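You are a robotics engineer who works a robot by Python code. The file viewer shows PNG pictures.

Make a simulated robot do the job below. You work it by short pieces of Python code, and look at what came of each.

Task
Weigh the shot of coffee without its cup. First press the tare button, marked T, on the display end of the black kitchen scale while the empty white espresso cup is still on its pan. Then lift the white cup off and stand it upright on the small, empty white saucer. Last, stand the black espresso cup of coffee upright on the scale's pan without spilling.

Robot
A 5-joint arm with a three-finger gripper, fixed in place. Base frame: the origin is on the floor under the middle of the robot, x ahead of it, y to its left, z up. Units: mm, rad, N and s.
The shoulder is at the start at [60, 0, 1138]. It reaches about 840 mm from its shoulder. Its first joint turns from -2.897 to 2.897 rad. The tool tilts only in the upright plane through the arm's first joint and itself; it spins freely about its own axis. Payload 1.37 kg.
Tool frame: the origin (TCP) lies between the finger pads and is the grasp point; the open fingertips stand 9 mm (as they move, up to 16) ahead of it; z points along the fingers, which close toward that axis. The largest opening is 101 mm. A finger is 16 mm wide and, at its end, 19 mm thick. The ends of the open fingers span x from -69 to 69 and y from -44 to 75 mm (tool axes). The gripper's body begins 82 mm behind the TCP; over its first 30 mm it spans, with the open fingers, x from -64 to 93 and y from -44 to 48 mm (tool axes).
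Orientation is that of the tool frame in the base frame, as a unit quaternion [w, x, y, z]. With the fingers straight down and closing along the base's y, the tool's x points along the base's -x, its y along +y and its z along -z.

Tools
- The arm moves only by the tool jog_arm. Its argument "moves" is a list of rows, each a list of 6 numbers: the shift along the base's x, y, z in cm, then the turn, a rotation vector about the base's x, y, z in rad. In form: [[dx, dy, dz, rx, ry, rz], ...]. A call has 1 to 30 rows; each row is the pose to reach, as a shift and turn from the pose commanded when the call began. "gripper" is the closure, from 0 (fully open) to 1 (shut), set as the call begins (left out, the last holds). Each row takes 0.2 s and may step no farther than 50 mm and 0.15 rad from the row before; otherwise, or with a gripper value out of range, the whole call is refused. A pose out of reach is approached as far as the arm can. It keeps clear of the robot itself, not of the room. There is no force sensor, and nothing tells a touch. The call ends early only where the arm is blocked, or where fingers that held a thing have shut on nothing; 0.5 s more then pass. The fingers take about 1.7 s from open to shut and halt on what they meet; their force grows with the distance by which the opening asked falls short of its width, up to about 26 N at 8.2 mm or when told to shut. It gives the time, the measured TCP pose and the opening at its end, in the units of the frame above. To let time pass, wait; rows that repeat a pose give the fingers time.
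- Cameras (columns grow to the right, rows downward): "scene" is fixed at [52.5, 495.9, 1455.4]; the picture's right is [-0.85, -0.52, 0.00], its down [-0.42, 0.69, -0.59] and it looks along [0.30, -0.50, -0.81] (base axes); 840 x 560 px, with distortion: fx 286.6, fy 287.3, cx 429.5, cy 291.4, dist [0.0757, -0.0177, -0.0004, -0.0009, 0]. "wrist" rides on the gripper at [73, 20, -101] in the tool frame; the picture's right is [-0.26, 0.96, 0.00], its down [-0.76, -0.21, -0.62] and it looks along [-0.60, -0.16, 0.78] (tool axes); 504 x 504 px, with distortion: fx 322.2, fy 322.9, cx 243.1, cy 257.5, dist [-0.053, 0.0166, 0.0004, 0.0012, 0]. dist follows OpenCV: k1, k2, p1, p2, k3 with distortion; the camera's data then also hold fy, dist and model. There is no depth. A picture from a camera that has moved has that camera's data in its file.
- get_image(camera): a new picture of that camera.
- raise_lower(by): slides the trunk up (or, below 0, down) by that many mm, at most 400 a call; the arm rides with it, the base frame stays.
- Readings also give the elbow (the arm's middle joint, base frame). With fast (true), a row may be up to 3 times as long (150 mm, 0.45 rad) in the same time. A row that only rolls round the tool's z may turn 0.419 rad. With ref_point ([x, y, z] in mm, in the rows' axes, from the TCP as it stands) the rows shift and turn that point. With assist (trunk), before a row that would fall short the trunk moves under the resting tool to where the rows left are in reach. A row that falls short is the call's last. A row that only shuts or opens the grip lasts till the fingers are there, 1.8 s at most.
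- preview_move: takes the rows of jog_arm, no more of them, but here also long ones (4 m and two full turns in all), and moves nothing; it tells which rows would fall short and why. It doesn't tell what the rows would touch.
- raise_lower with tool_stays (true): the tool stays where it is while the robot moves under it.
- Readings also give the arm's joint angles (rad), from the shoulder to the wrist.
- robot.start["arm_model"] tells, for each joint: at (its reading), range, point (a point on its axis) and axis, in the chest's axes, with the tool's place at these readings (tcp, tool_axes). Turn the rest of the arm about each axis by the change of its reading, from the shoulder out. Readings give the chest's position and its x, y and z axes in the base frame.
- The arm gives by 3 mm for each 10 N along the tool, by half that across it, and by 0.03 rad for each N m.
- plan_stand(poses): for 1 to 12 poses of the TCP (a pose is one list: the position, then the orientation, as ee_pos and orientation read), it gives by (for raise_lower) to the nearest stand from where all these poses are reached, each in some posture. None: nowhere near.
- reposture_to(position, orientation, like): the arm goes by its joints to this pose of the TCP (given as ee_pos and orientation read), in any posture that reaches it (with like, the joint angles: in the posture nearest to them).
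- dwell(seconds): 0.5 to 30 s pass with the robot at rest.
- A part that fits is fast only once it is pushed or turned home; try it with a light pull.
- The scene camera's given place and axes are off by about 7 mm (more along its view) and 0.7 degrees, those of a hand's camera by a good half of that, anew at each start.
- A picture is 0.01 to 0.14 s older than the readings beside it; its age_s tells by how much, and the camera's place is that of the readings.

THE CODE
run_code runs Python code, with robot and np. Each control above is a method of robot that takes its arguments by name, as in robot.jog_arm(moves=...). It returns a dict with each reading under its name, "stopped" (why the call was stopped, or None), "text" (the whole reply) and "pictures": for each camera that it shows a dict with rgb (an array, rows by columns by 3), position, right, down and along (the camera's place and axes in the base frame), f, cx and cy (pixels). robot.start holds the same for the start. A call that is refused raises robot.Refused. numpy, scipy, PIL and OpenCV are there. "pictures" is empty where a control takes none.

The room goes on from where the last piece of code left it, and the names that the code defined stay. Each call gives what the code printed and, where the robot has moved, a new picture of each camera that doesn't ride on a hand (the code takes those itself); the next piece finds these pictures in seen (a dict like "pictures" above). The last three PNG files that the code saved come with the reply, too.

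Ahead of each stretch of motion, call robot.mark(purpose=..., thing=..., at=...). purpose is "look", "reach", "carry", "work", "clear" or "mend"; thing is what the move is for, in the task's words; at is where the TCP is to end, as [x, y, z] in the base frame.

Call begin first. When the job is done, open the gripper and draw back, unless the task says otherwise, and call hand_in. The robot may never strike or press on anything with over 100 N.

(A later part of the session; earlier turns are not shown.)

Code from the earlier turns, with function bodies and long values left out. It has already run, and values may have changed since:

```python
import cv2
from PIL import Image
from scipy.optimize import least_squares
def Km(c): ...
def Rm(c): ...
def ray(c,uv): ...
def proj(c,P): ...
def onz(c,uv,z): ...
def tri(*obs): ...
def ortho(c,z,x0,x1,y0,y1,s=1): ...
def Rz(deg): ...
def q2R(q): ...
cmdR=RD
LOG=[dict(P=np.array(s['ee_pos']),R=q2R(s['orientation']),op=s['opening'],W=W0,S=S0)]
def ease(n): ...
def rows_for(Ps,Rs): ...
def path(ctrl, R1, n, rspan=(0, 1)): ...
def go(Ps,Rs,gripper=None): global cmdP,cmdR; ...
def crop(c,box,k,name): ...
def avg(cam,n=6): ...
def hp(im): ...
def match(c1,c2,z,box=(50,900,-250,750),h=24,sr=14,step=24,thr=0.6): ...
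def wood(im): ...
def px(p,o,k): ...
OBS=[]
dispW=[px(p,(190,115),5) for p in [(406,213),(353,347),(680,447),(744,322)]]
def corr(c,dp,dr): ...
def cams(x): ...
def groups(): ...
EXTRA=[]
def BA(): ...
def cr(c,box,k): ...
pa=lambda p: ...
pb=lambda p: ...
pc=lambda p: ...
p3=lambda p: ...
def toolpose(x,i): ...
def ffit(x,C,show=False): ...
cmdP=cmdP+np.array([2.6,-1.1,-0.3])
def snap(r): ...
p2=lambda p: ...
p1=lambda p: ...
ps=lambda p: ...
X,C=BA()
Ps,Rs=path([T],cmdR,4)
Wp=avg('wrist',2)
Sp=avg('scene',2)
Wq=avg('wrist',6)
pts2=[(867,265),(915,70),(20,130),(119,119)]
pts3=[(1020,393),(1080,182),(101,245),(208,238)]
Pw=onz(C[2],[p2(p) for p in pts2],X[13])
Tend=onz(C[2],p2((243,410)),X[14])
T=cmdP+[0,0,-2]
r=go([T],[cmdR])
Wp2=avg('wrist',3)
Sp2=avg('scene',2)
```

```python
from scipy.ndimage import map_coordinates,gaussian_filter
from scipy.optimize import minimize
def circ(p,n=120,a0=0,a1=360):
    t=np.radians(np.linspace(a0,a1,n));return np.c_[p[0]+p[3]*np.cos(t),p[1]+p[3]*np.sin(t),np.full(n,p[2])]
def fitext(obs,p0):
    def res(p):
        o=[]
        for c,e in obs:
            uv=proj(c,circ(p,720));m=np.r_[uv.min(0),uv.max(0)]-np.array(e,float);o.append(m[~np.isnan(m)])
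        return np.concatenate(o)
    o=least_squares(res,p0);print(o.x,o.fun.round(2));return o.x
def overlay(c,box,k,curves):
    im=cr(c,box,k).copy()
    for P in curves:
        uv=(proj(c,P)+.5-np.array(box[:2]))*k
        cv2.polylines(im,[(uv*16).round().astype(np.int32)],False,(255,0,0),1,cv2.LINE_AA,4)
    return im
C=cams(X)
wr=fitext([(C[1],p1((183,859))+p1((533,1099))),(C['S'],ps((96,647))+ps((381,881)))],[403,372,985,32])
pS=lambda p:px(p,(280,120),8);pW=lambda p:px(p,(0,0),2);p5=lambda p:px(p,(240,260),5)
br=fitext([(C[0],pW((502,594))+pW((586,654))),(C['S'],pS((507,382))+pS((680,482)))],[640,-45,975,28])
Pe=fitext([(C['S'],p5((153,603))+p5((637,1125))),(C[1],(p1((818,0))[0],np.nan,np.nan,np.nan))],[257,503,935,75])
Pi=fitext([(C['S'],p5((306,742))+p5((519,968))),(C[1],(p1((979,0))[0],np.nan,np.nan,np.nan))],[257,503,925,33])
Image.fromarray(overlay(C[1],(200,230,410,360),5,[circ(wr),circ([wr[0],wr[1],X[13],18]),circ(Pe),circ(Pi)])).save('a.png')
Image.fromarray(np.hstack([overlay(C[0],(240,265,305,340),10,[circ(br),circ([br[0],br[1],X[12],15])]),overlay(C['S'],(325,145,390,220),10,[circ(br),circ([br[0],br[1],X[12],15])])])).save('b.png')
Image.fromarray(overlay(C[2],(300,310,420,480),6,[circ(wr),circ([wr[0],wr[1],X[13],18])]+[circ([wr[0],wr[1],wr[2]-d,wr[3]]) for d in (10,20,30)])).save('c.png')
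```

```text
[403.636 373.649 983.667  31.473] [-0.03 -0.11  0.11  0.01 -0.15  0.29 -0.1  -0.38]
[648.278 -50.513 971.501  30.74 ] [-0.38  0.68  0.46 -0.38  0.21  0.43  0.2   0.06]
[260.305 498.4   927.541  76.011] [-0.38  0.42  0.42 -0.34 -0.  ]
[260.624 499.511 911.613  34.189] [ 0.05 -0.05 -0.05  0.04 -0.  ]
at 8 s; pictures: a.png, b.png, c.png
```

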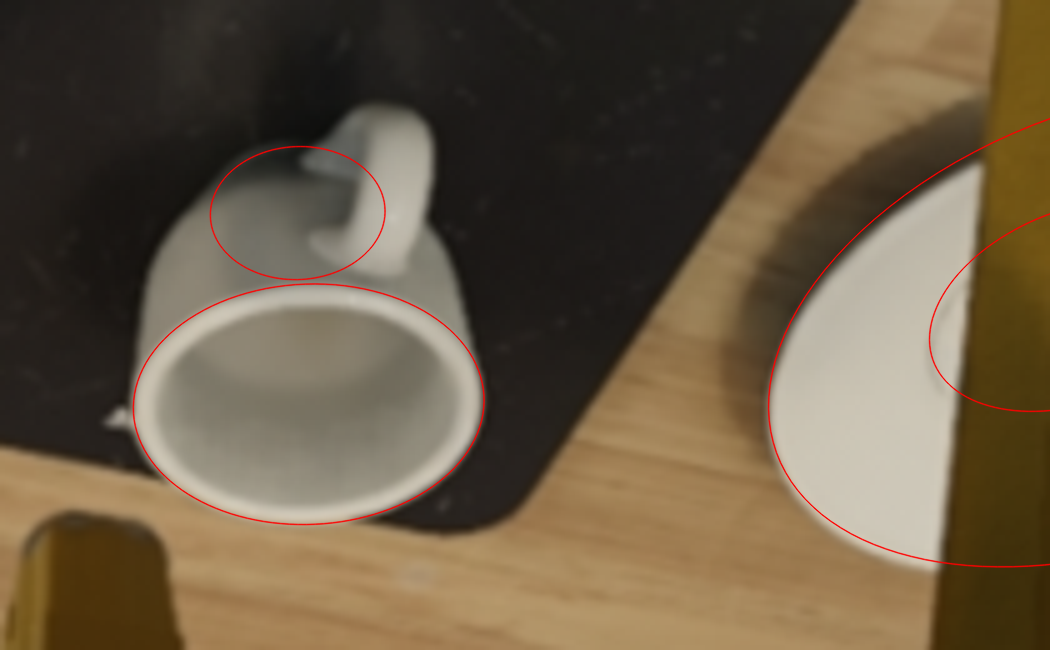

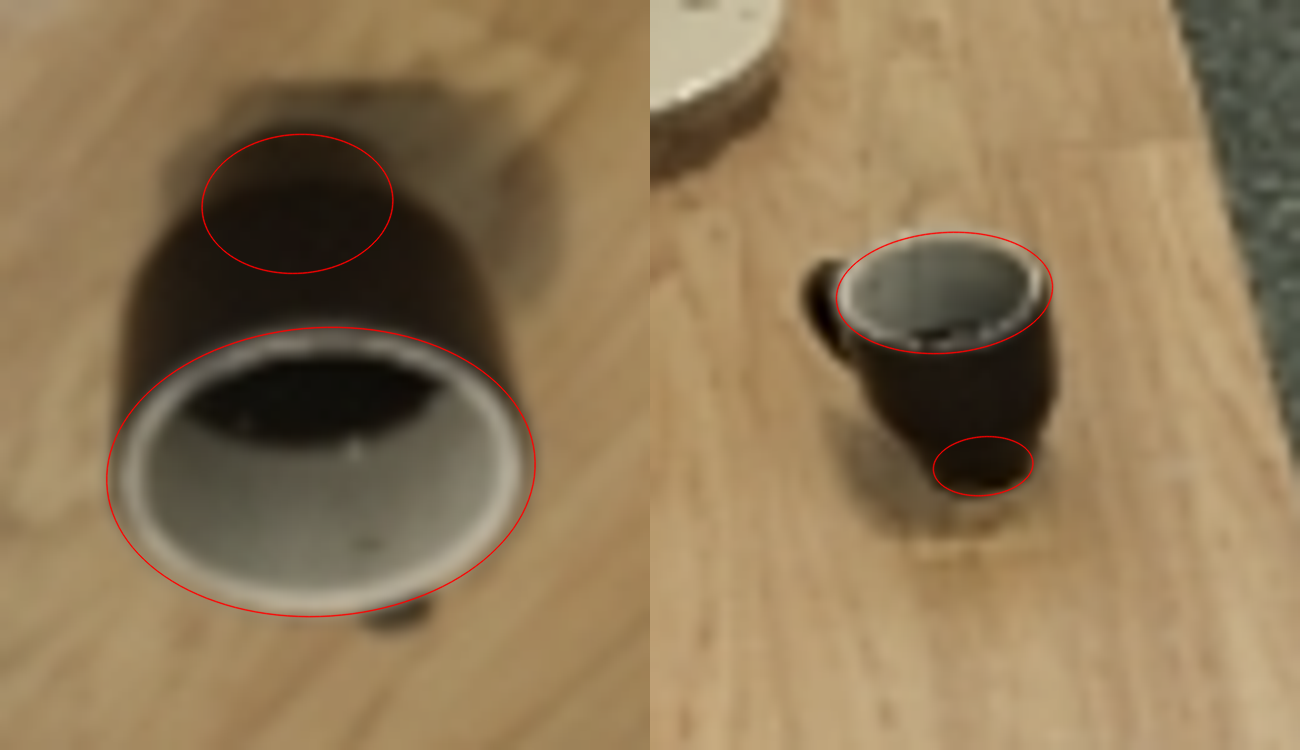

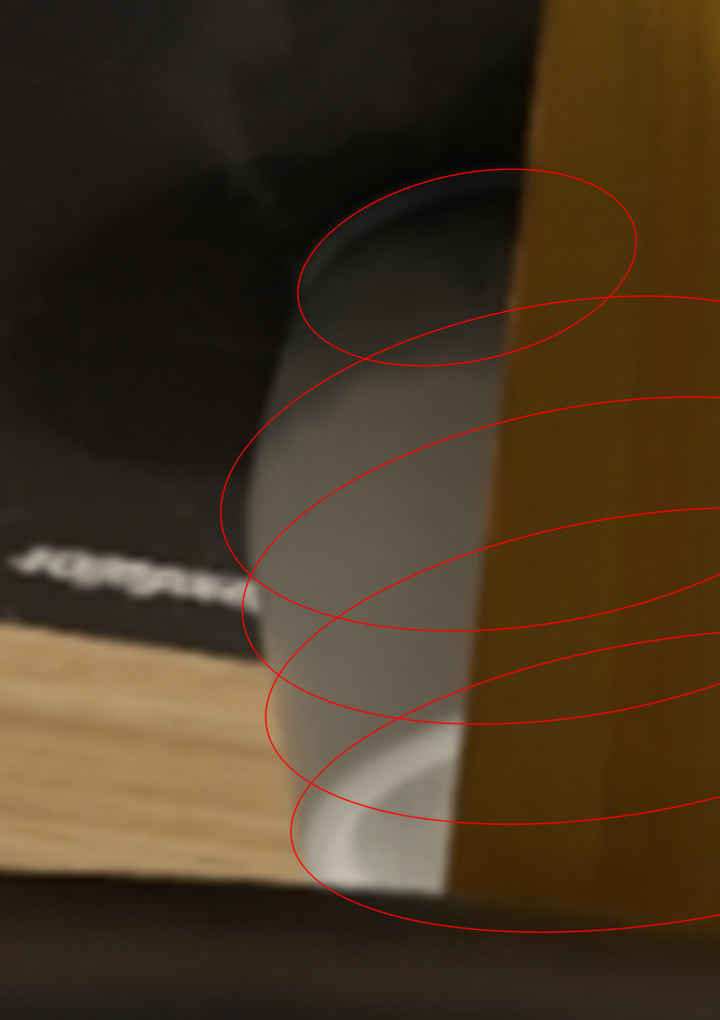

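```python
h=tri((C[1],p1((445,760))),(C['S'],ps((475,738))));print(h,np.degrees(np.arctan2(*(h[0][:2]-wr[:2])[::-1])))
T=np.array([wr[0],wr[1],1015])
robot.mark(purpose='reach',thing='white espresso cup',at=T.round(1).tolist())
Ps,Rs=path([(cmdP[0],cmdP[1],1040),(T[0],T[1],1055),T],cmdR,12)
r=go(Ps,Rs)
W4,S4=snap(r)
crop(S4,(255,250,405,400),7,'b.png')
```

```text
(array([368.887, 337.894, 975.712]), [1.52095823980896, 1.5209582398088093]) -134.1826726143855
clock: 10.7
ee_pos: [404.1, 373.5, 1015.3]
orientation: [0.0, -0.63, 0.777, -0.001]
opening: 98.3
joint angles: [-0.826, 0.777, 0.0, 1.33, 0.0, 1.035, -0.538]
elbow: [238.1, 189.8, 1355.3]
joints allow a turn about the tool's z of: [3.491, -2.443]
trunk travel left (down, up): [-537.0, 53.0]
chest position: [0.3, 1.7, 1139.3]
chest axes: [[1.0, 0.0, 0.0001], [0.0, 1.0, -0.0018], [-0.0001, 0.0018, 1.0]]
stopped None cmd [ 403.636  373.649 1015.   ] err [ 0.464 -0.149  0.3  ] [-0.002 -0.001  0.001]
at 11 s; pictures: scene, w.png, b.png
```

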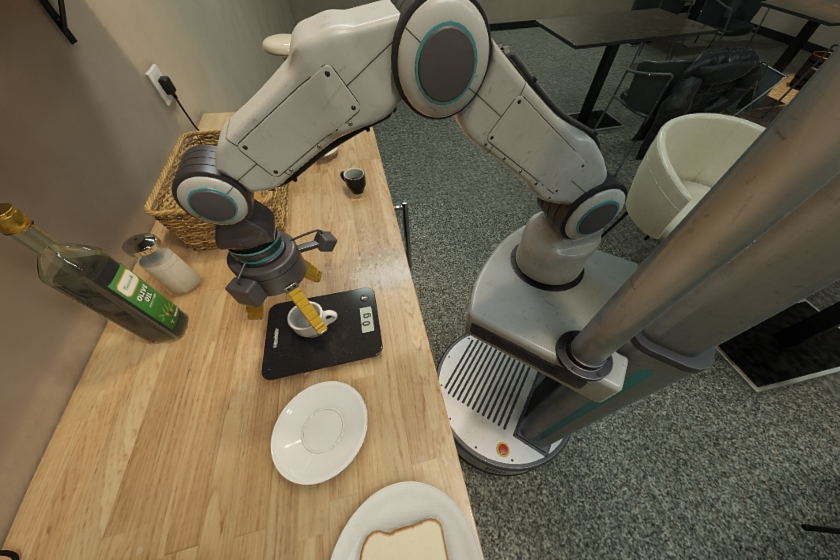

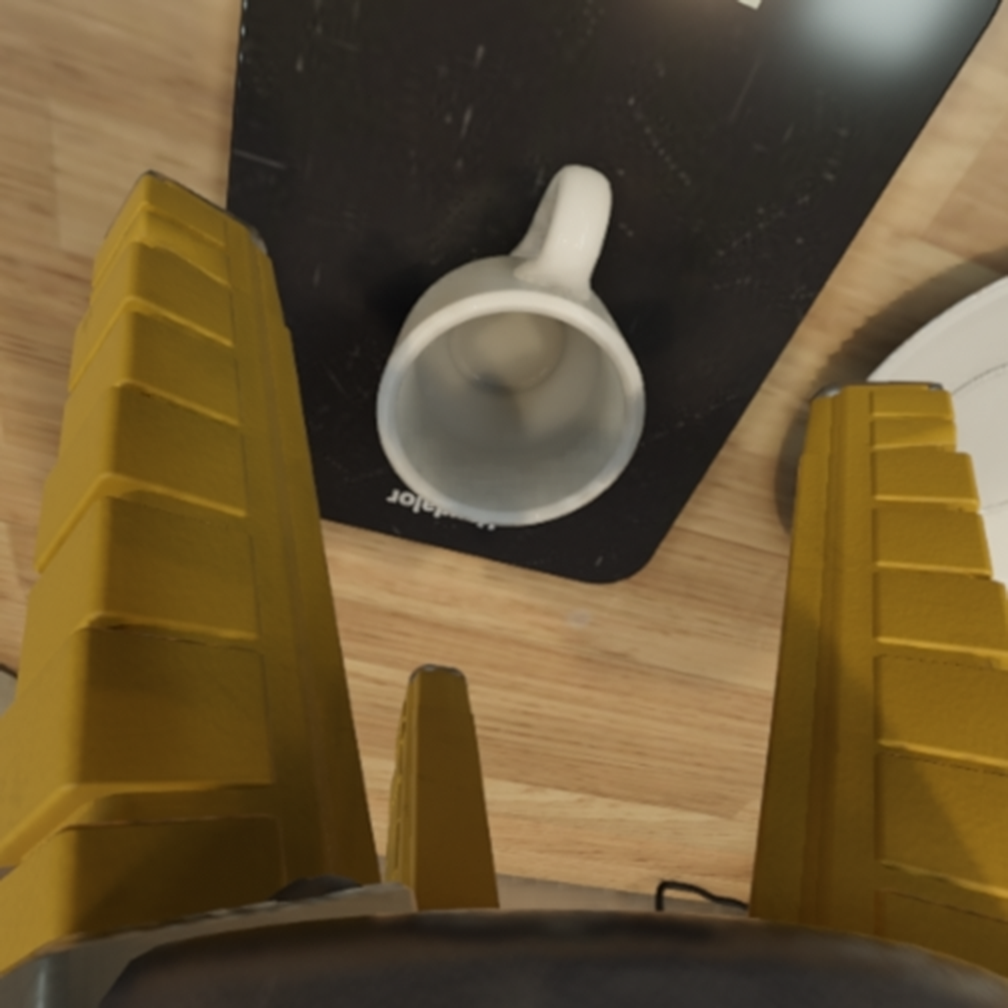

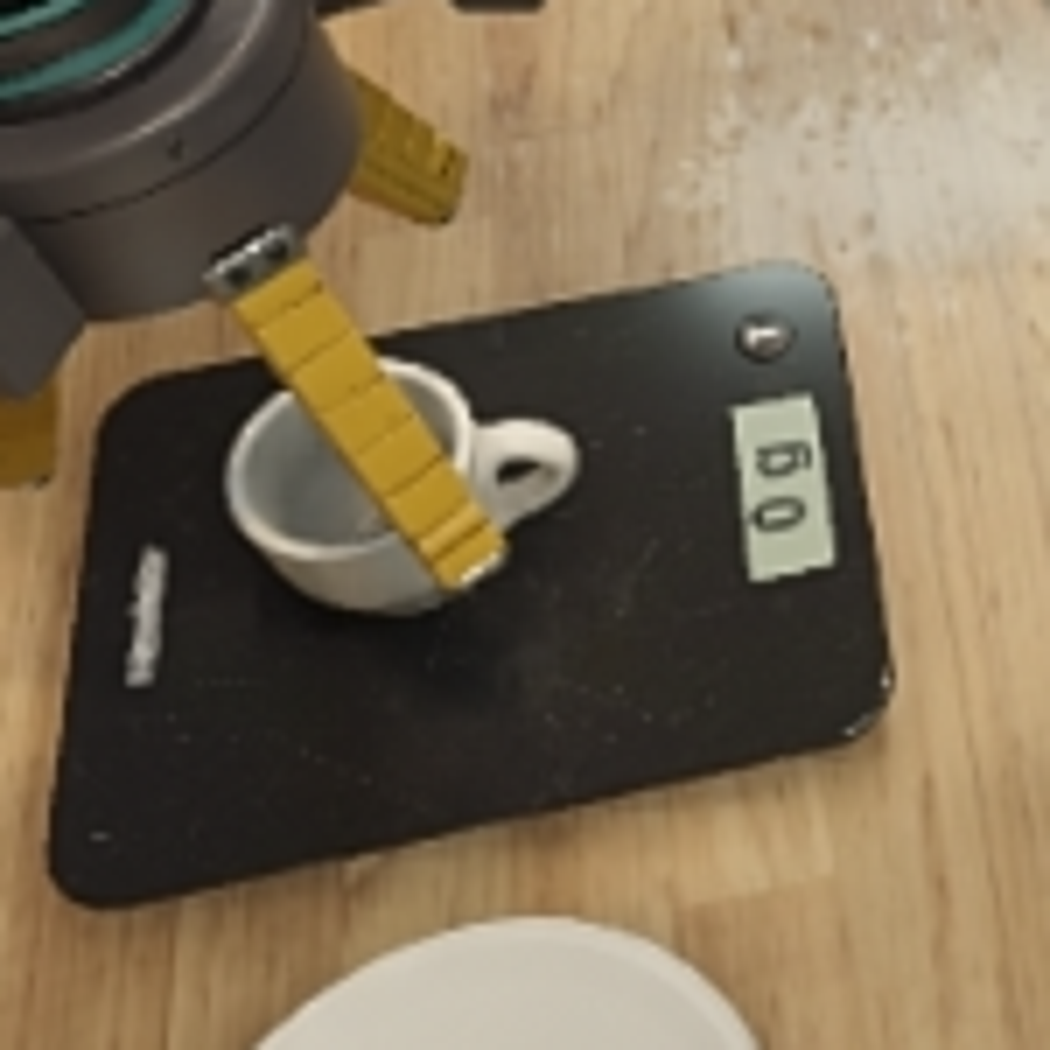

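```python
C=cams(X)
for a,b in ((1,4),('S',4)):
    mm=match(C[a],C[b],X[12],box=(150,750,150,850),h=18,step=14,thr=0.7,sr=8);print(a,b,len(mm),[(o[3],np.round(o[4],1)) for o in mm[::max(1,len(mm)//5)]])
    for o in mm[::2]: OBS.append((a,o[0],b,o[1],'table',1.0))
OBS.append((1,dispW[2],4,pW((757,9)),'scale',0.5))
X,C=BA()
wr=fitext([(C[1],p1((183,859))+p1((533,1099))),(C['S'],ps((96,647))+ps((381,881))),(C[4],pW((377,291))+pW((646,525)))],wr)
P,R=toolpose(X,4);print('in tool',R.inv().apply(wr[:3]-P),P)
Image.fromarray(overlay(C[4],(170,70,504,310),4,[circ(wr),circ(Pe),circ(Pi)])).save('a.png')
```

```text
1 4 153 [((570, 782), array([2.9, 1.3])), ((514, 642), array([0.1, 4.3])), ((472, 740), array([0.3, 4.5])), ((458, 600), array([0.2, 3.4])), ((430, 656), array([-0.3,  3.9])), ((388, 558), array([-0.1,  3. ]))]
S 4 129 [((556, 754), array([-1.1,  2.5])), ((500, 656), array([ 6.1, -6. ])), ((472, 642), array([ 6. , -5.6])), ((458, 530), array([ 4.6, -4.5])), ((430, 628), array([ 6.1, -5.4])), ((402, 530), array([-2.9,  3.4]))]
scene [ 2.957  1.256 -3.613] [-0.466  0.048  0.244] wrist [ 2.261 -3.532 -0.902] [ 0.314 -0.024  0.105] planes [911.43  929.517 932.68 ] [1.371 1.194 1.249] rms 0.5598743185896181
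[402.982 373.984 985.089  31.268] [ 0.24  0.52  0.06  0.13  0.06  0.76 -0.1   0.19  0.11 -0.62 -0.43  0.38]
in tool [ 0.049  1.531 30.219] [ 404.462  373.744 1015.31 ]
at 11 s; pictures: a.png
```

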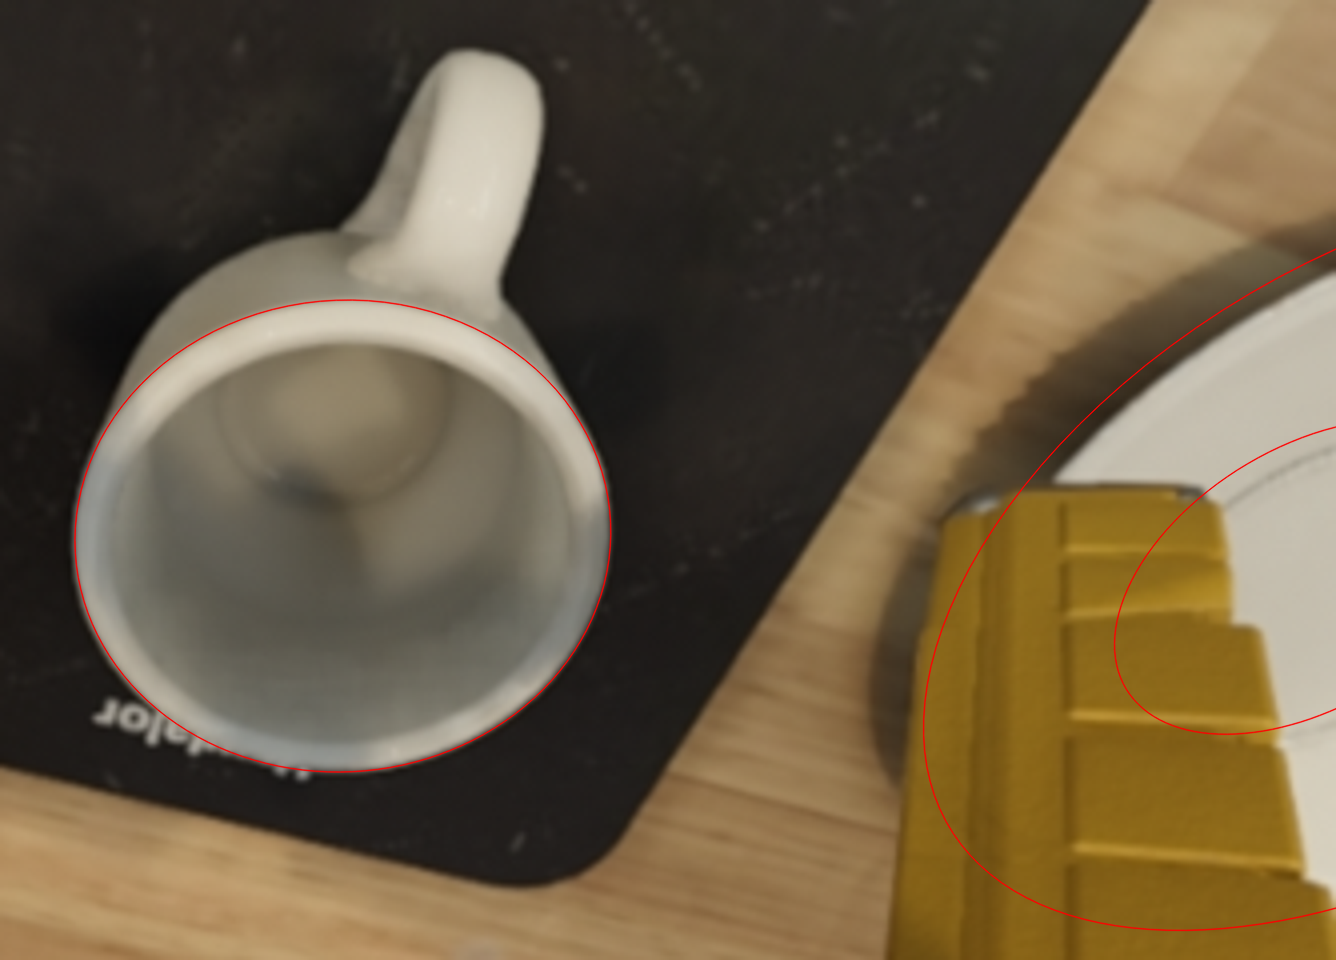

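```python
def match2(c1,c2,z,box=(50,950,-300,850),h=22,sr=7,step=20,thr=0.6,maskf=None):
    maskf=maskf or wood
    x0,x1,y0,y1=box
    a=ortho(c1,z,*box);b=ortho(c2,z,*box)
    def valid(c):
        Xg,Yg=np.meshgrid(np.arange(x1,x0,-1.),np.arange(y1,y0,-1.),indexing='ij')
        Q=(np.dstack([Xg,Yg,np.full(Xg.shape,z)])-c['position'])@Rm(c)
        return (Q[...,2]>0)&(np.hypot(Q[...,0],Q[...,1])<1.6*Q[...,2])
    ma=maskf(a)&valid(c1);mb=maskf(b)&valid(c2);A=hp(a);B=hp(b);out=[];m=h+sr+1
    for i in range(m,a.shape[0]-m,step):
        for j in range(m,a.shape[1]-m,step):
            g=h+8
            if ma[i-g:i+g,j-g:j+g].mean()<0.998 or mb[i-g:i+g,j-g:j+g].mean()<0.998: continue
            R=cv2.matchTemplate(B[i-h-sr:i+h+sr+1,j-h-sr:j+h+sr+1],A[i-h:i+h+1,j-h:j+h+1],cv2.TM_CCOEFF_NORMED)
            k=np.unravel_index(R.argmax(),R.shape)
            if R[k]<thr or min(k)==0 or max(k)==2*sr: continue
            yy,xx=np.mgrid[-1:2,-1:2];v=R[k[0]-1:k[0]+2,k[1]-1:k[1]+2].ravel();yy=yy.ravel();xx=xx.ravel()
            co=np.linalg.lstsq(np.c_[yy*yy,xx*xx,xx*yy,yy,xx,np.ones(9)],v,rcond=None)[0]
            H=np.array([[2*co[0],co[2]],[co[2],2*co[1]]]);d=-np.linalg.solve(H,co[3:5])
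            if np.abs(d).max()>1.5: continue
            di,dj=k[0]-sr+d[0],k[1]-sr+d[1]
            out.append((proj(c1,(x1-i,y1-j,z)),proj(c2,(x1-i-di,y1-j-dj,z)),R[k],(x1-i,y1-j),(-di,-dj)))
    return out
GR=[]
def grain(x,C):
    out=[]
    for a,b,ua,ub in GR:
        d=onz(C[a],ua,x[12])-onz(C[b],ub,x[12]);w=min(1,np.sqrt(30/len(ua)))
        e=np.r_[(d[:,0]+d[:,1])*.707/0.5,(d[:,0]-d[:,1])*.707/(3.0 if 'S' in (a,b) else 1.5)]
        out.append(w*np.sign(e)*np.sqrt(2*(np.sqrt(1+e*e)-1)))
    return np.concatenate(out)
def regrain(pairs):
    GR.clear()
    for a,b in pairs:
        mm=match2(C[a],C[b],X[12])
        if mm:
            d=np.array([o[4] for o in mm]);u=(d[:,0]+d[:,1])*.707;v=(d[:,0]-d[:,1])*.707
            print(a,b,len(mm),'across %.2f %.2f along %.2f %.2f'%(np.median(u),u.std(),np.median(v),v.std()))
            GR.append((a,b,np.array([o[0] for o in mm]),np.array([o[1] for o in mm])))
OBS[:]=[o for o in OBS if o[4]!='table'];EXTRA[:]=[ffit,grain]
pairs=[('S',0),('S',1),('S',2),('S',4),(0,1),(0,2),(1,2),(1,4),(2,4)]
for it in range(2):
    regrain(pairs);X,C=BA()
wr=fitext([(C[1],p1((183,859))+p1((533,1099))),(C['S'],ps((96,647))+ps((381,881))),(C[4],pW((377,291))+pW((646,525)))],wr)
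P,R=toolpose(X,4);print('in tool',R.inv().apply(wr[:3]-P),P)
def fitpts(obs,p0,ext=()):
    def res(p):
        o=[]
        for c,uv in obs:
            Q=onz(c,uv,p[2]);o.append(np.hypot(Q[:,0]-p[0],Q[:,1]-p[1])-p[3])
        for c,e in ext:
            uv=proj(c,circ(p,720));o.append(np.r_[uv.min(0),uv.max(0)]-np.array(e,float))
        return np.concatenate(o)
    o=least_squares(res,p0);print(o.x,o.fun.round(1));return o.x
q1=lambda p:px(p,(200,230),5);q4=lambda p:px(p,(170,70),4)
PeO=[(1,[q1(p) for p in [(980,162),(769,408),(935,570)]]),(4,[q4(p) for p in [(1056,478),(1334,270)]])]
PiO=[(1,[q1(p) for p in [(929,350),(965,283)]]),(4,[q4(p) for p in [(1230,508),(1332,452)]])]
Pe=fitpts([(C[i],u) for i,u in PeO],Pe,[(C['S'],p5((153,603))+p5((637,1125)))])
Pi=fitpts([(C[i],u) for i,u in PiO],Pi,[(C['S'],p5((306,742))+p5((519,968)))])
br=fitext([(C[0],pW((502,594))+pW((586,654))),(C['S'],pS((507,382))+pS((680,482)))],br)
```

```text
S 0 126 across 0.03 0.19 along 0.02 0.60
S 1 92 across -0.86 0.45 along 0.82 0.54
S 2 2 across 1.09 0.16 along -0.54 0.61
S 4 58 across -0.11 0.09 along 0.17 0.30
0 1 3 across 0.16 0.21 along -0.87 0.15
1 4 68 across 0.85 0.25 along -0.66 0.75
scene [ 3.238  0.689 -4.172] [-0.45   0.035  0.246] wrist [ 2.469 -3.731 -1.24 ] [ 0.217 -0.019  0.081] planes [911.95  929.956 933.057] [1.248 1.159 1.223] rms 0.21091704267853756
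S 0 125 across -0.01 0.17 along -0.13 0.62
code2:36: RuntimeWarning: overflow encountered in cast
  uv=proj(c,P).reshape(X.shape+(2,)).astype(np.float32)
S 1 92 across 0.00 0.13 along 0.13 0.42
S 2 2 across 0.05 0.13 along -0.19 0.65
S 4 57 across -0.01 0.08 along -0.01 0.26
0 1 3 across -0.08 0.20 along -0.23 0.22
1 4 67 across 0.01 0.13 along -0.14 0.75
scene [ 3.259  0.65  -4.093] [-0.446  0.041  0.247] wrist [ 2.479 -3.732 -1.26 ] [ 0.216 -0.017  0.08 ] planes [911.939 929.949 933.051] [1.248 1.159 1.223] rms 0.20922844070169747
[402.762 373.709 985.655  31.211] [ 0.42  0.42  0.1  -0.04  0.04  0.66 -0.12  0.09  0.04 -0.58 -0.43  0.47]
in tool [ 0.429  1.605 29.563] [ 404.358  373.822 1015.222]
[260.841 498.371 932.236  75.403] [ 0.2 -0.2 -0.  -0.3  0.3  0.   0.3  0.6 -0.2]
[261.394 499.837 917.851  33.889] [ 0.3  0.3 -0.6  0.2 -0.1 -0.2 -0.2  0.1]
[648.582 -52.329 968.749  30.831] [-0.39  0.44  0.35 -0.62 -0.11  0.01 -0.07 -0.19]
at 11 s; pictures: none, as the robot has not moved
```

```python
T=np.array([cmdP[0]-1.4,cmdP[1],978])
robot.mark(purpose='reach',thing='white espresso cup',at=T.round(1).tolist())
Ps,Rs=path([T],cmdR,5)
r=go(Ps,Rs,gripper=0.2)
r=go([T],[cmdR],gripper=0.53)
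W5,S5=snap(r)
crop(S5,(255,250,405,400),7,'b.png')
```

```text
clock: 12.0
ee_pos: [402.9, 372.2, 977.9]
orientation: [0.0, -0.63, 0.777, -0.001]
opening: 79.2
joint angles: [-0.826, 0.827, 0.0, 1.375, 0.0, 0.939, -0.538]
elbow: [247.5, 201.1, 1339.9]
joints allow a turn about the tool's z of: [3.491, -2.443]
trunk travel left (down, up): [-537.0, 53.0]
chest position: [0.3, 1.7, 1139.3]
chest axes: [[1.0, 0.0, 0.0001], [0.0, 1.0, -0.0018], [-0.0001, 0.0018, 1.0]]
stopped None cmd [402.236 373.649 978.   ] err [ 0.664 -1.449 -0.1  ] [-0.002 -0.001  0.001]
clock: 13.2
ee_pos: [403.1, 371.9, 977.7]
orientation: [0.0, -0.63, 0.777, -0.001]
opening: 56.0
joint angles: [-0.826, 0.827, 0.0, 1.375, 0.0, 0.939, -0.538]
elbow: [247.5, 201.1, 1339.9]
joints allow a turn about the tool's z of: [3.491, -2.443]
trunk travel left (down, up): [-537.0, 53.0]
chest position: [-0.1, 1.4, 1138.2]
chest axes: [[1.0, 0.0, 0.0001], [0.0, 1.0, -0.0018], [-0.0001, 0.0018, 1.0]]
stopped None cmd [402.236 373.649 978.   ] err [ 0.864 -1.749 -0.3  ] [-0.002 -0.001  0.001]
at 13 s; pictures: scene, w.png, b.png
```

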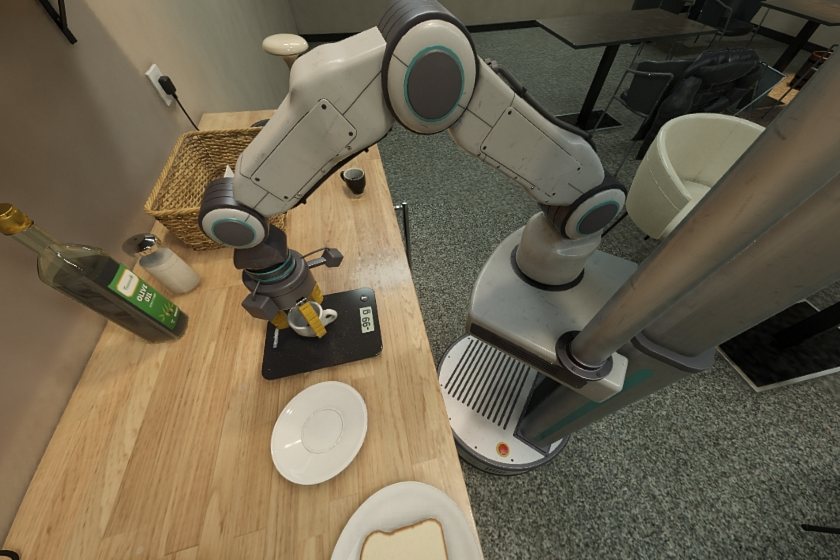

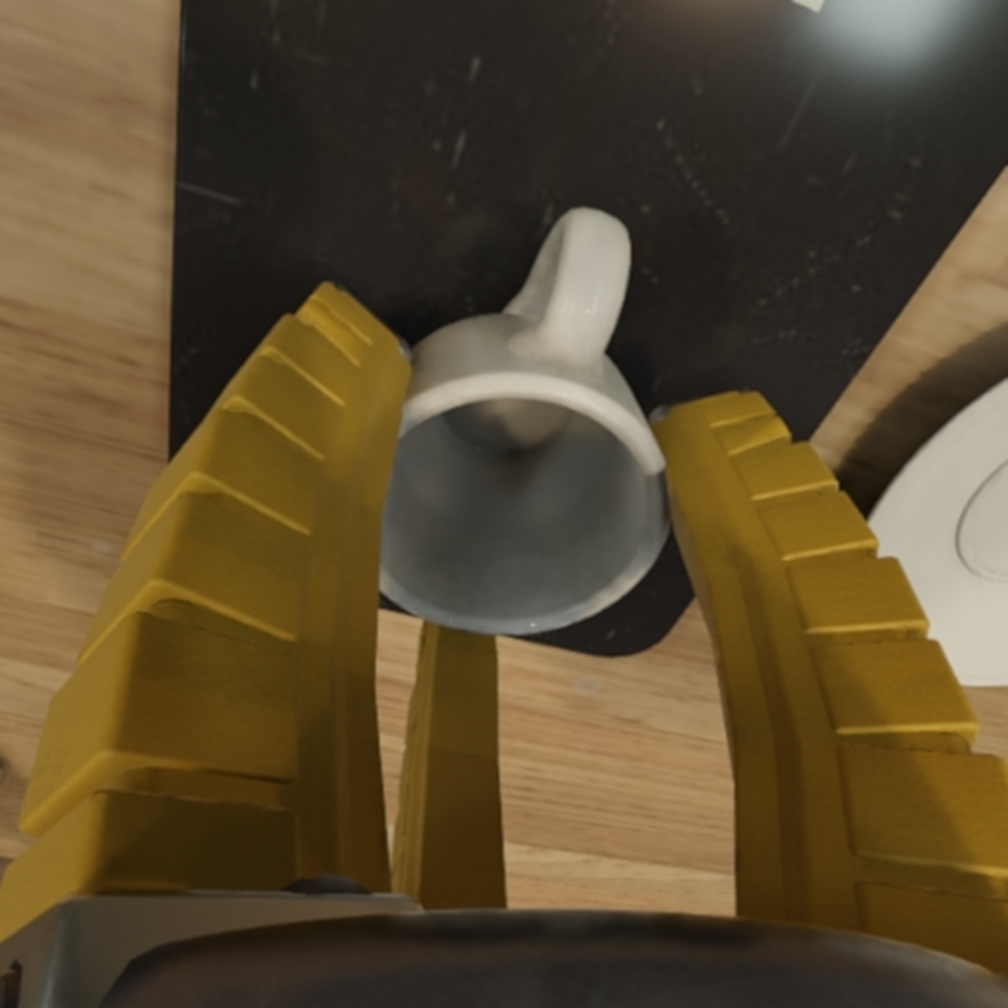

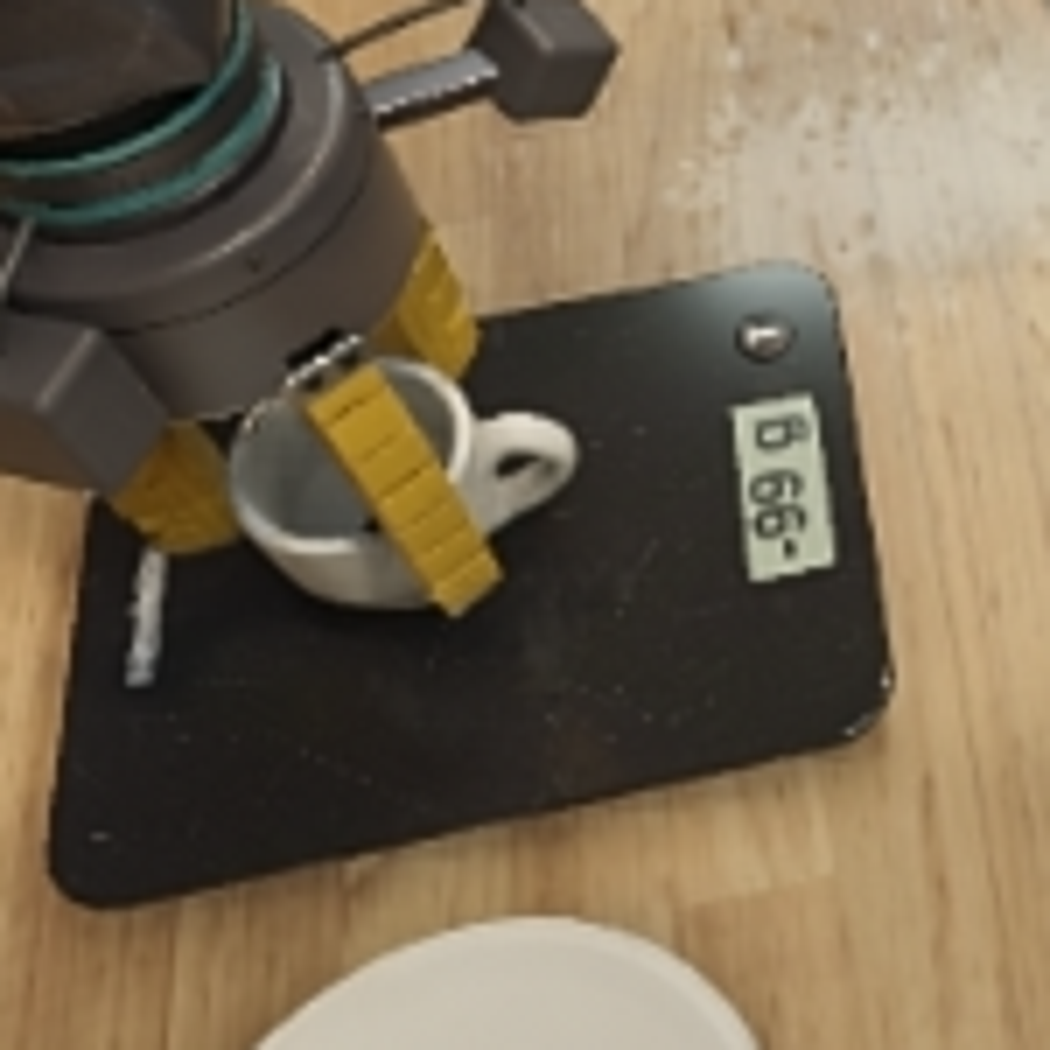

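```python
C=cams(X)
rimW=[pW(p) for p in [(402,406),(512,371),(600,394),(669,505),(640,576),(513,634),(420,617),(381,590)]]
def fitr(c,uv,r0,p0):
    def res(p):
        Q=onz(c,uv,p[2]);return np.hypot(Q[:,0]-p[0],Q[:,1]-p[1])-r0
    o=least_squares(res,p0);print(o.x,o.fun.round(1));return o.x
cw=fitr(C[5],rimW,31.4,wr[:3]);P,R=toolpose(X,5);print('cup in tool',R.inv().apply(cw-P),cw-P)
T=np.array([261,499.3,977])
robot.mark(purpose='carry',thing='white espresso cup to the saucer',at=[261,499.3,964])
Ps,Rs=path([(cmdP[0],cmdP[1],1040),(T[0],T[1],1040),T],cmdR,14)
r=go(Ps,Rs)
W6,S6=snap(r)
crop(S6,(235,350,385,500),7,'b.png')
```

```text
[403.791 371.918 983.172] [-0.5  0.4  0.3 -0.2 -0.2  0.1  0.3 -0.2]
cup in tool [-0.154 -0.681 -5.471] [0.691 0.018 5.472]
clock: 16.5
ee_pos: [260.7, 499.1, 976.1]
orientation: [-0.001, -0.63, 0.777, -0.002]
opening: 56.0
joint angles: [-1.187, 0.927, 0.0, 1.166, 0.0, 1.049, -0.176]
elbow: [168.9, 270.2, 1313.9]
joints allow a turn about the tool's z of: [3.142, -2.793]
trunk travel left (down, up): [-537.0, 53.0]
chest position: [-0.6, 1.8, 1138.2]
chest axes: [[1.0, 0.0, 0.0005], [0.0, 1.0, -0.0022], [-0.0005, 0.0022, 1.0]]
stopped None cmd [261.  499.3 977. ] err [-0.3 -0.2 -0.9] [-0.004 -0.001  0.001]
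at 16 s; pictures: scene, w.png, b.png
```

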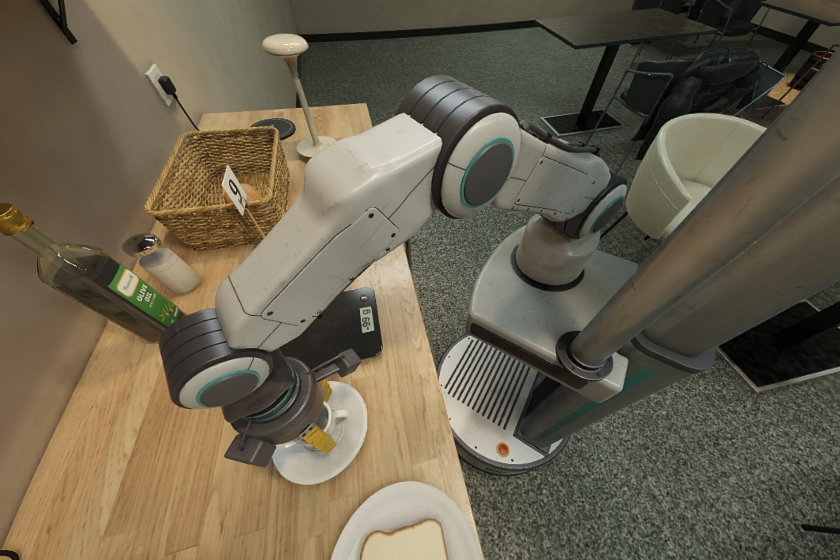

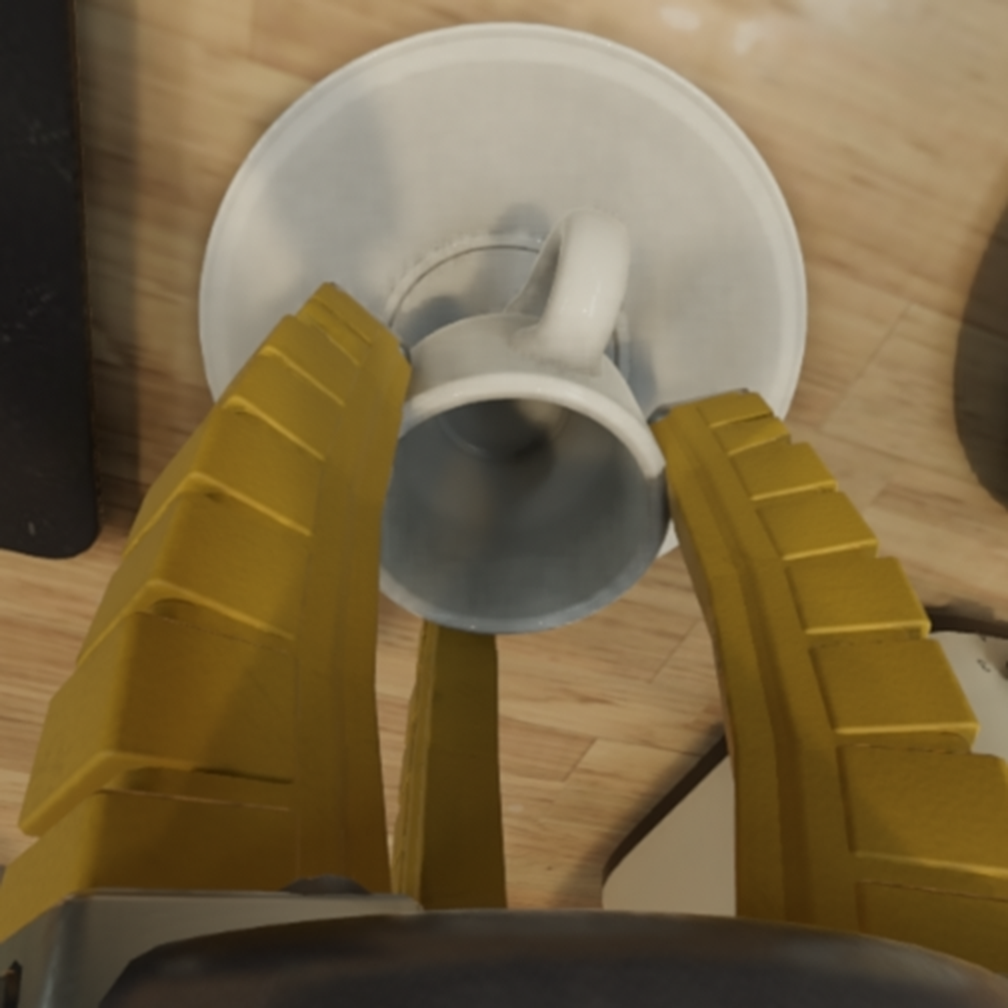

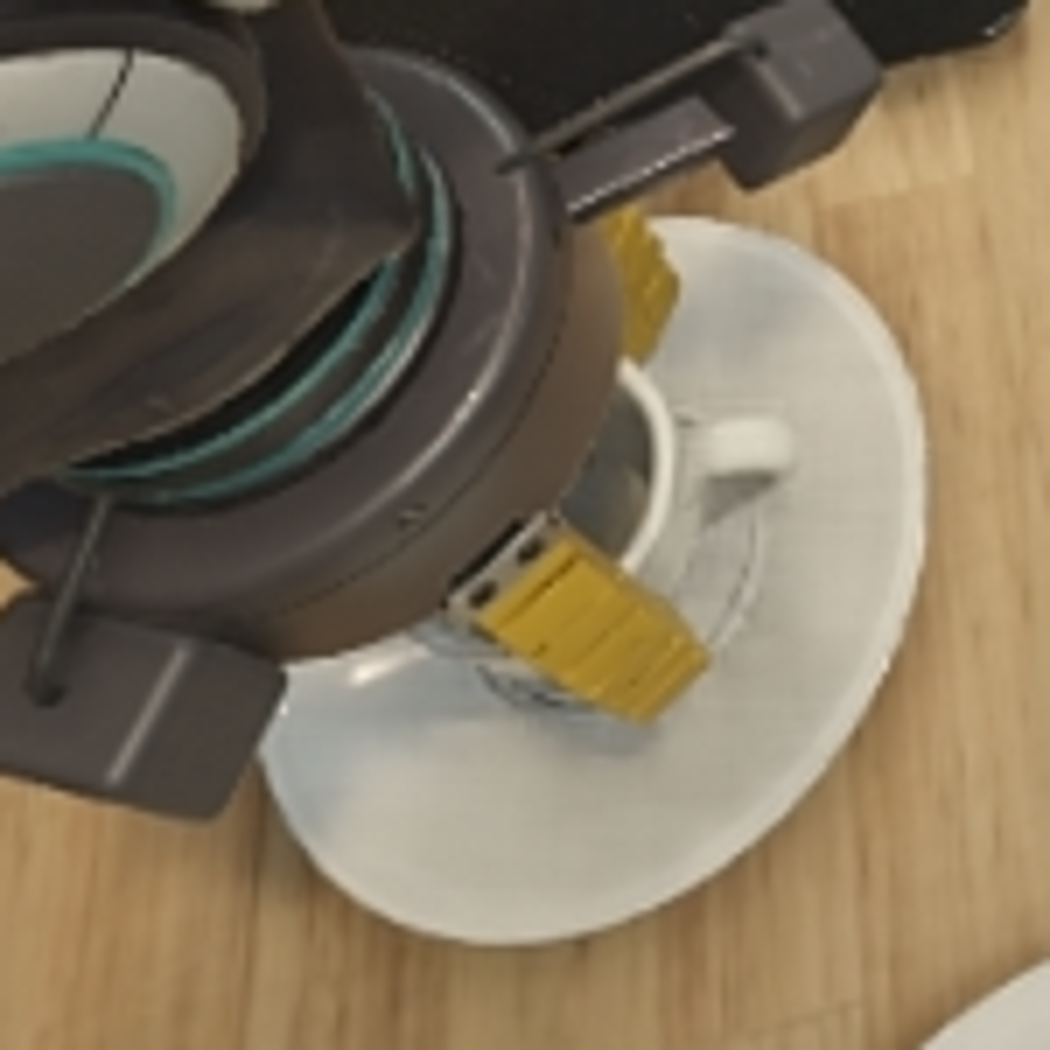

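```python
import warnings;warnings.filterwarnings('ignore')
C=cams(X)
OBS.append((4,pW((757,9)),5,pW((819,12)),'scale',0.5))
pairs+=[('S',5),('S',6),(4,5),(5,6),(4,6),(1,6)]
regrain(pairs);X,C=BA()
PeO+=[(5,[pW(p) for p in [(868,521),(1006,378),(975,685)]]),(6,[pW(p) for p in [(199,308),(503,22),(807,312),(785,417),(214,398)]])]
PiO+=[(5,[pW(p) for p in [(959,540),(1006,463)]]),(6,[pW(p) for p in [(505,246),(390,322),(619,350),(430,270)]])]
Pe=fitpts([(C[i],u) for i,u in PeO],Pe,[(C['S'],p5((153,603))+p5((637,1125)))])
Pi=fitpts([(C[i],u) for i,u in PiO],Pi,[(C['S'],p5((306,742))+p5((519,968)))])
print(toolpose(X,5)[0],toolpose(X,6)[0])
Image.fromarray(overlay(C[6],(170,95,340,215),7,[circ(Pi)])).save('a.png')
crop(W5,(420,180,504,350),7,'c.png')
```

```text
S 0 125 across -0.01 0.17 along -0.12 0.63
S 1 92 across 0.01 0.13 along 0.14 0.42
S 2 2 across 0.05 0.13 along -0.16 0.66
S 4 57 across -0.01 0.08 along -0.00 0.26
0 1 3 across -0.07 0.20 along -0.09 0.27
1 4 67 across 0.00 0.13 along -0.15 0.77
S 5 25 across -3.88 0.33 along 2.07 0.48
S 6 1 across -2.84 0.00 along 3.45 0.00
4 5 25 across -3.88 0.27 along 2.09 0.35
scene [ 3.842  0.195 -5.855] [-0.524  0.04   0.261] wrist [ 2.254 -3.727 -1.179] [0.235 0.026 0.066] planes [911.582 929.862 932.965] [1.203 1.122 1.192] rms 0.2092837008126917
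[261.781 497.41  931.553  74.518] [ 0.4 -0.5  0.3 -0.4  0.8 -0.9  0.4  0.5  0.1  0.  -0.9 -0.7 -0.4  0.1
  0.6 -0.3 -1. ]
[262.16  498.791 916.652  32.38 ] [ 0.6  0.3 -0.4  1.  -1.2 -0.3 -0.6 -0.2 -1.3 -0.4  0.6  0.6 -1.3 -1.1]
[403.51  372.883 978.493] [260.935 499.5   976.611]
at 16 s; pictures: a.png, c.png
```

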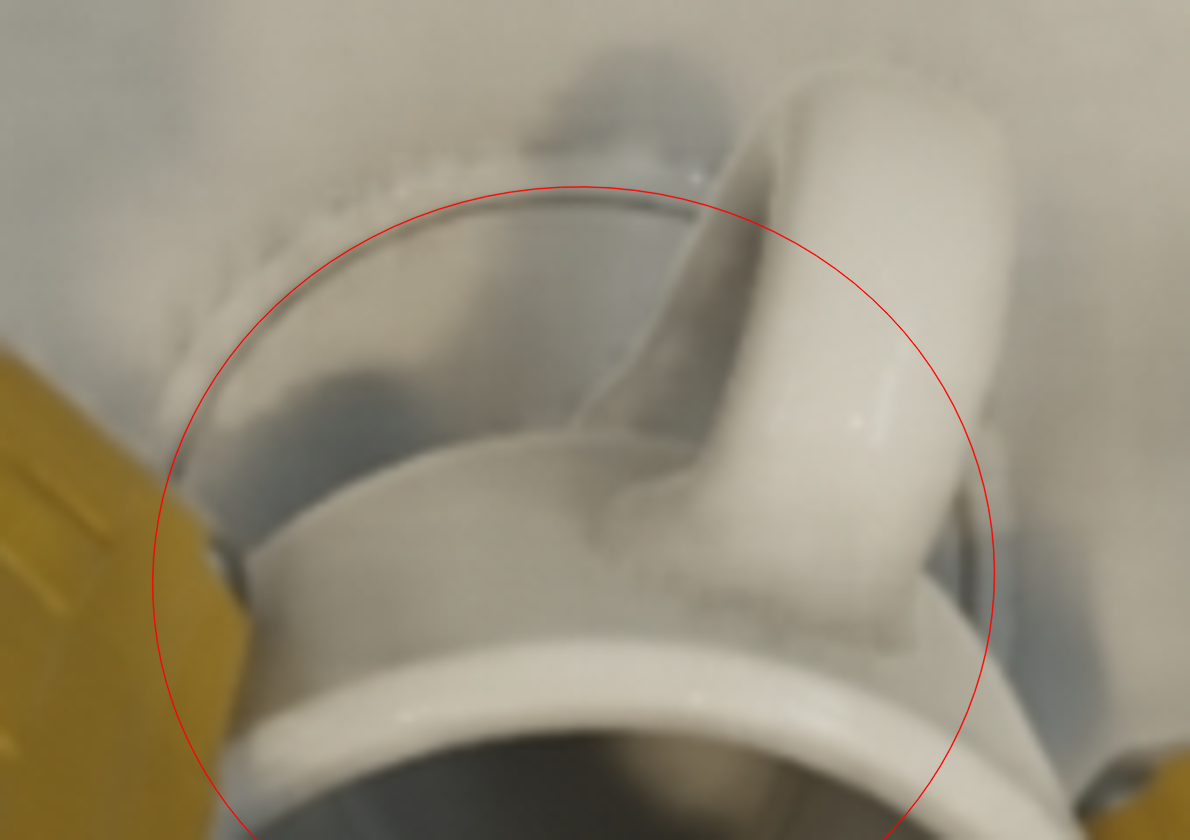

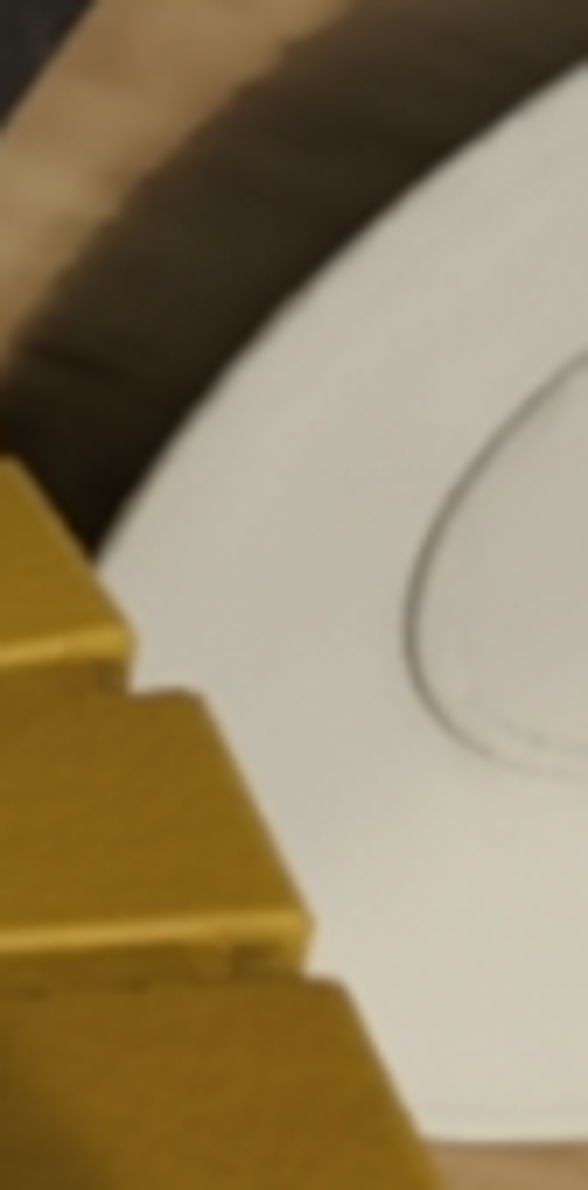

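```python
T=np.array([261.3,498.3,963.3])
robot.mark(purpose='carry',thing='white espresso cup to the saucer',at=T.tolist())
Ps,Rs=path([T],cmdR,5)
r=go(Ps,Rs)
W7,S7=snap(r)
C=cams(X)
a=cv2.cvtColor(W6['rgb'],cv2.COLOR_RGB2GRAY);b=cv2.cvtColor(W7['rgb'],cv2.COLOR_RGB2GRAY)
def flow(Wa,Wb,pts):
    a=cv2.cvtColor(Wa['rgb'],cv2.COLOR_RGB2GRAY);b=cv2.cvtColor(Wb['rgb'],cv2.COLOR_RGB2GRAY)
    p=np.array(pts,np.float32).reshape(-1,1,2);q,_,_=cv2.calcOpticalFlowPyrLK(a,b,p,None,winSize=(15,15),maxLevel=0);return (q-p).reshape(-1,2)
print(flow(W6,W7,[(256,198),(256,316),(325,230)]))
Image.fromarray(overlay(C[7],(60,0,440,340),3,[circ(Pi),circ(Pe)])).save('a.png')
```

```text
clock: 17.6
ee_pos: [261.4, 498.3, 965.8]
orientation: [0.0, -0.629, 0.777, -0.001]
opening: 56.2
joint angles: [-1.185, 0.939, 0.0, 1.183, 0.0, 1.019, -0.178]
elbow: [168.9, 271.9, 1309.5]
joints allow a turn about the tool's z of: [3.142, -2.793]
trunk travel left (down, up): [-537.0, 53.0]
chest position: [-0.5, 3.6, 1139.4]
chest axes: [[1.0, 0.0, 0.0008], [0.0, 1.0, -0.0016], [-0.0008, 0.0016, 1.0]]
stopped None cmd [261.3 498.3 963.3] err [0.1 0.  2.5] [-0.002 -0.001 -0.   ]
[[ 0.461  0.144]
 [ 3.297 -0.299]
 [ 0.126  0.353]]
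at 18 s; pictures: scene, w.png, a.png
```

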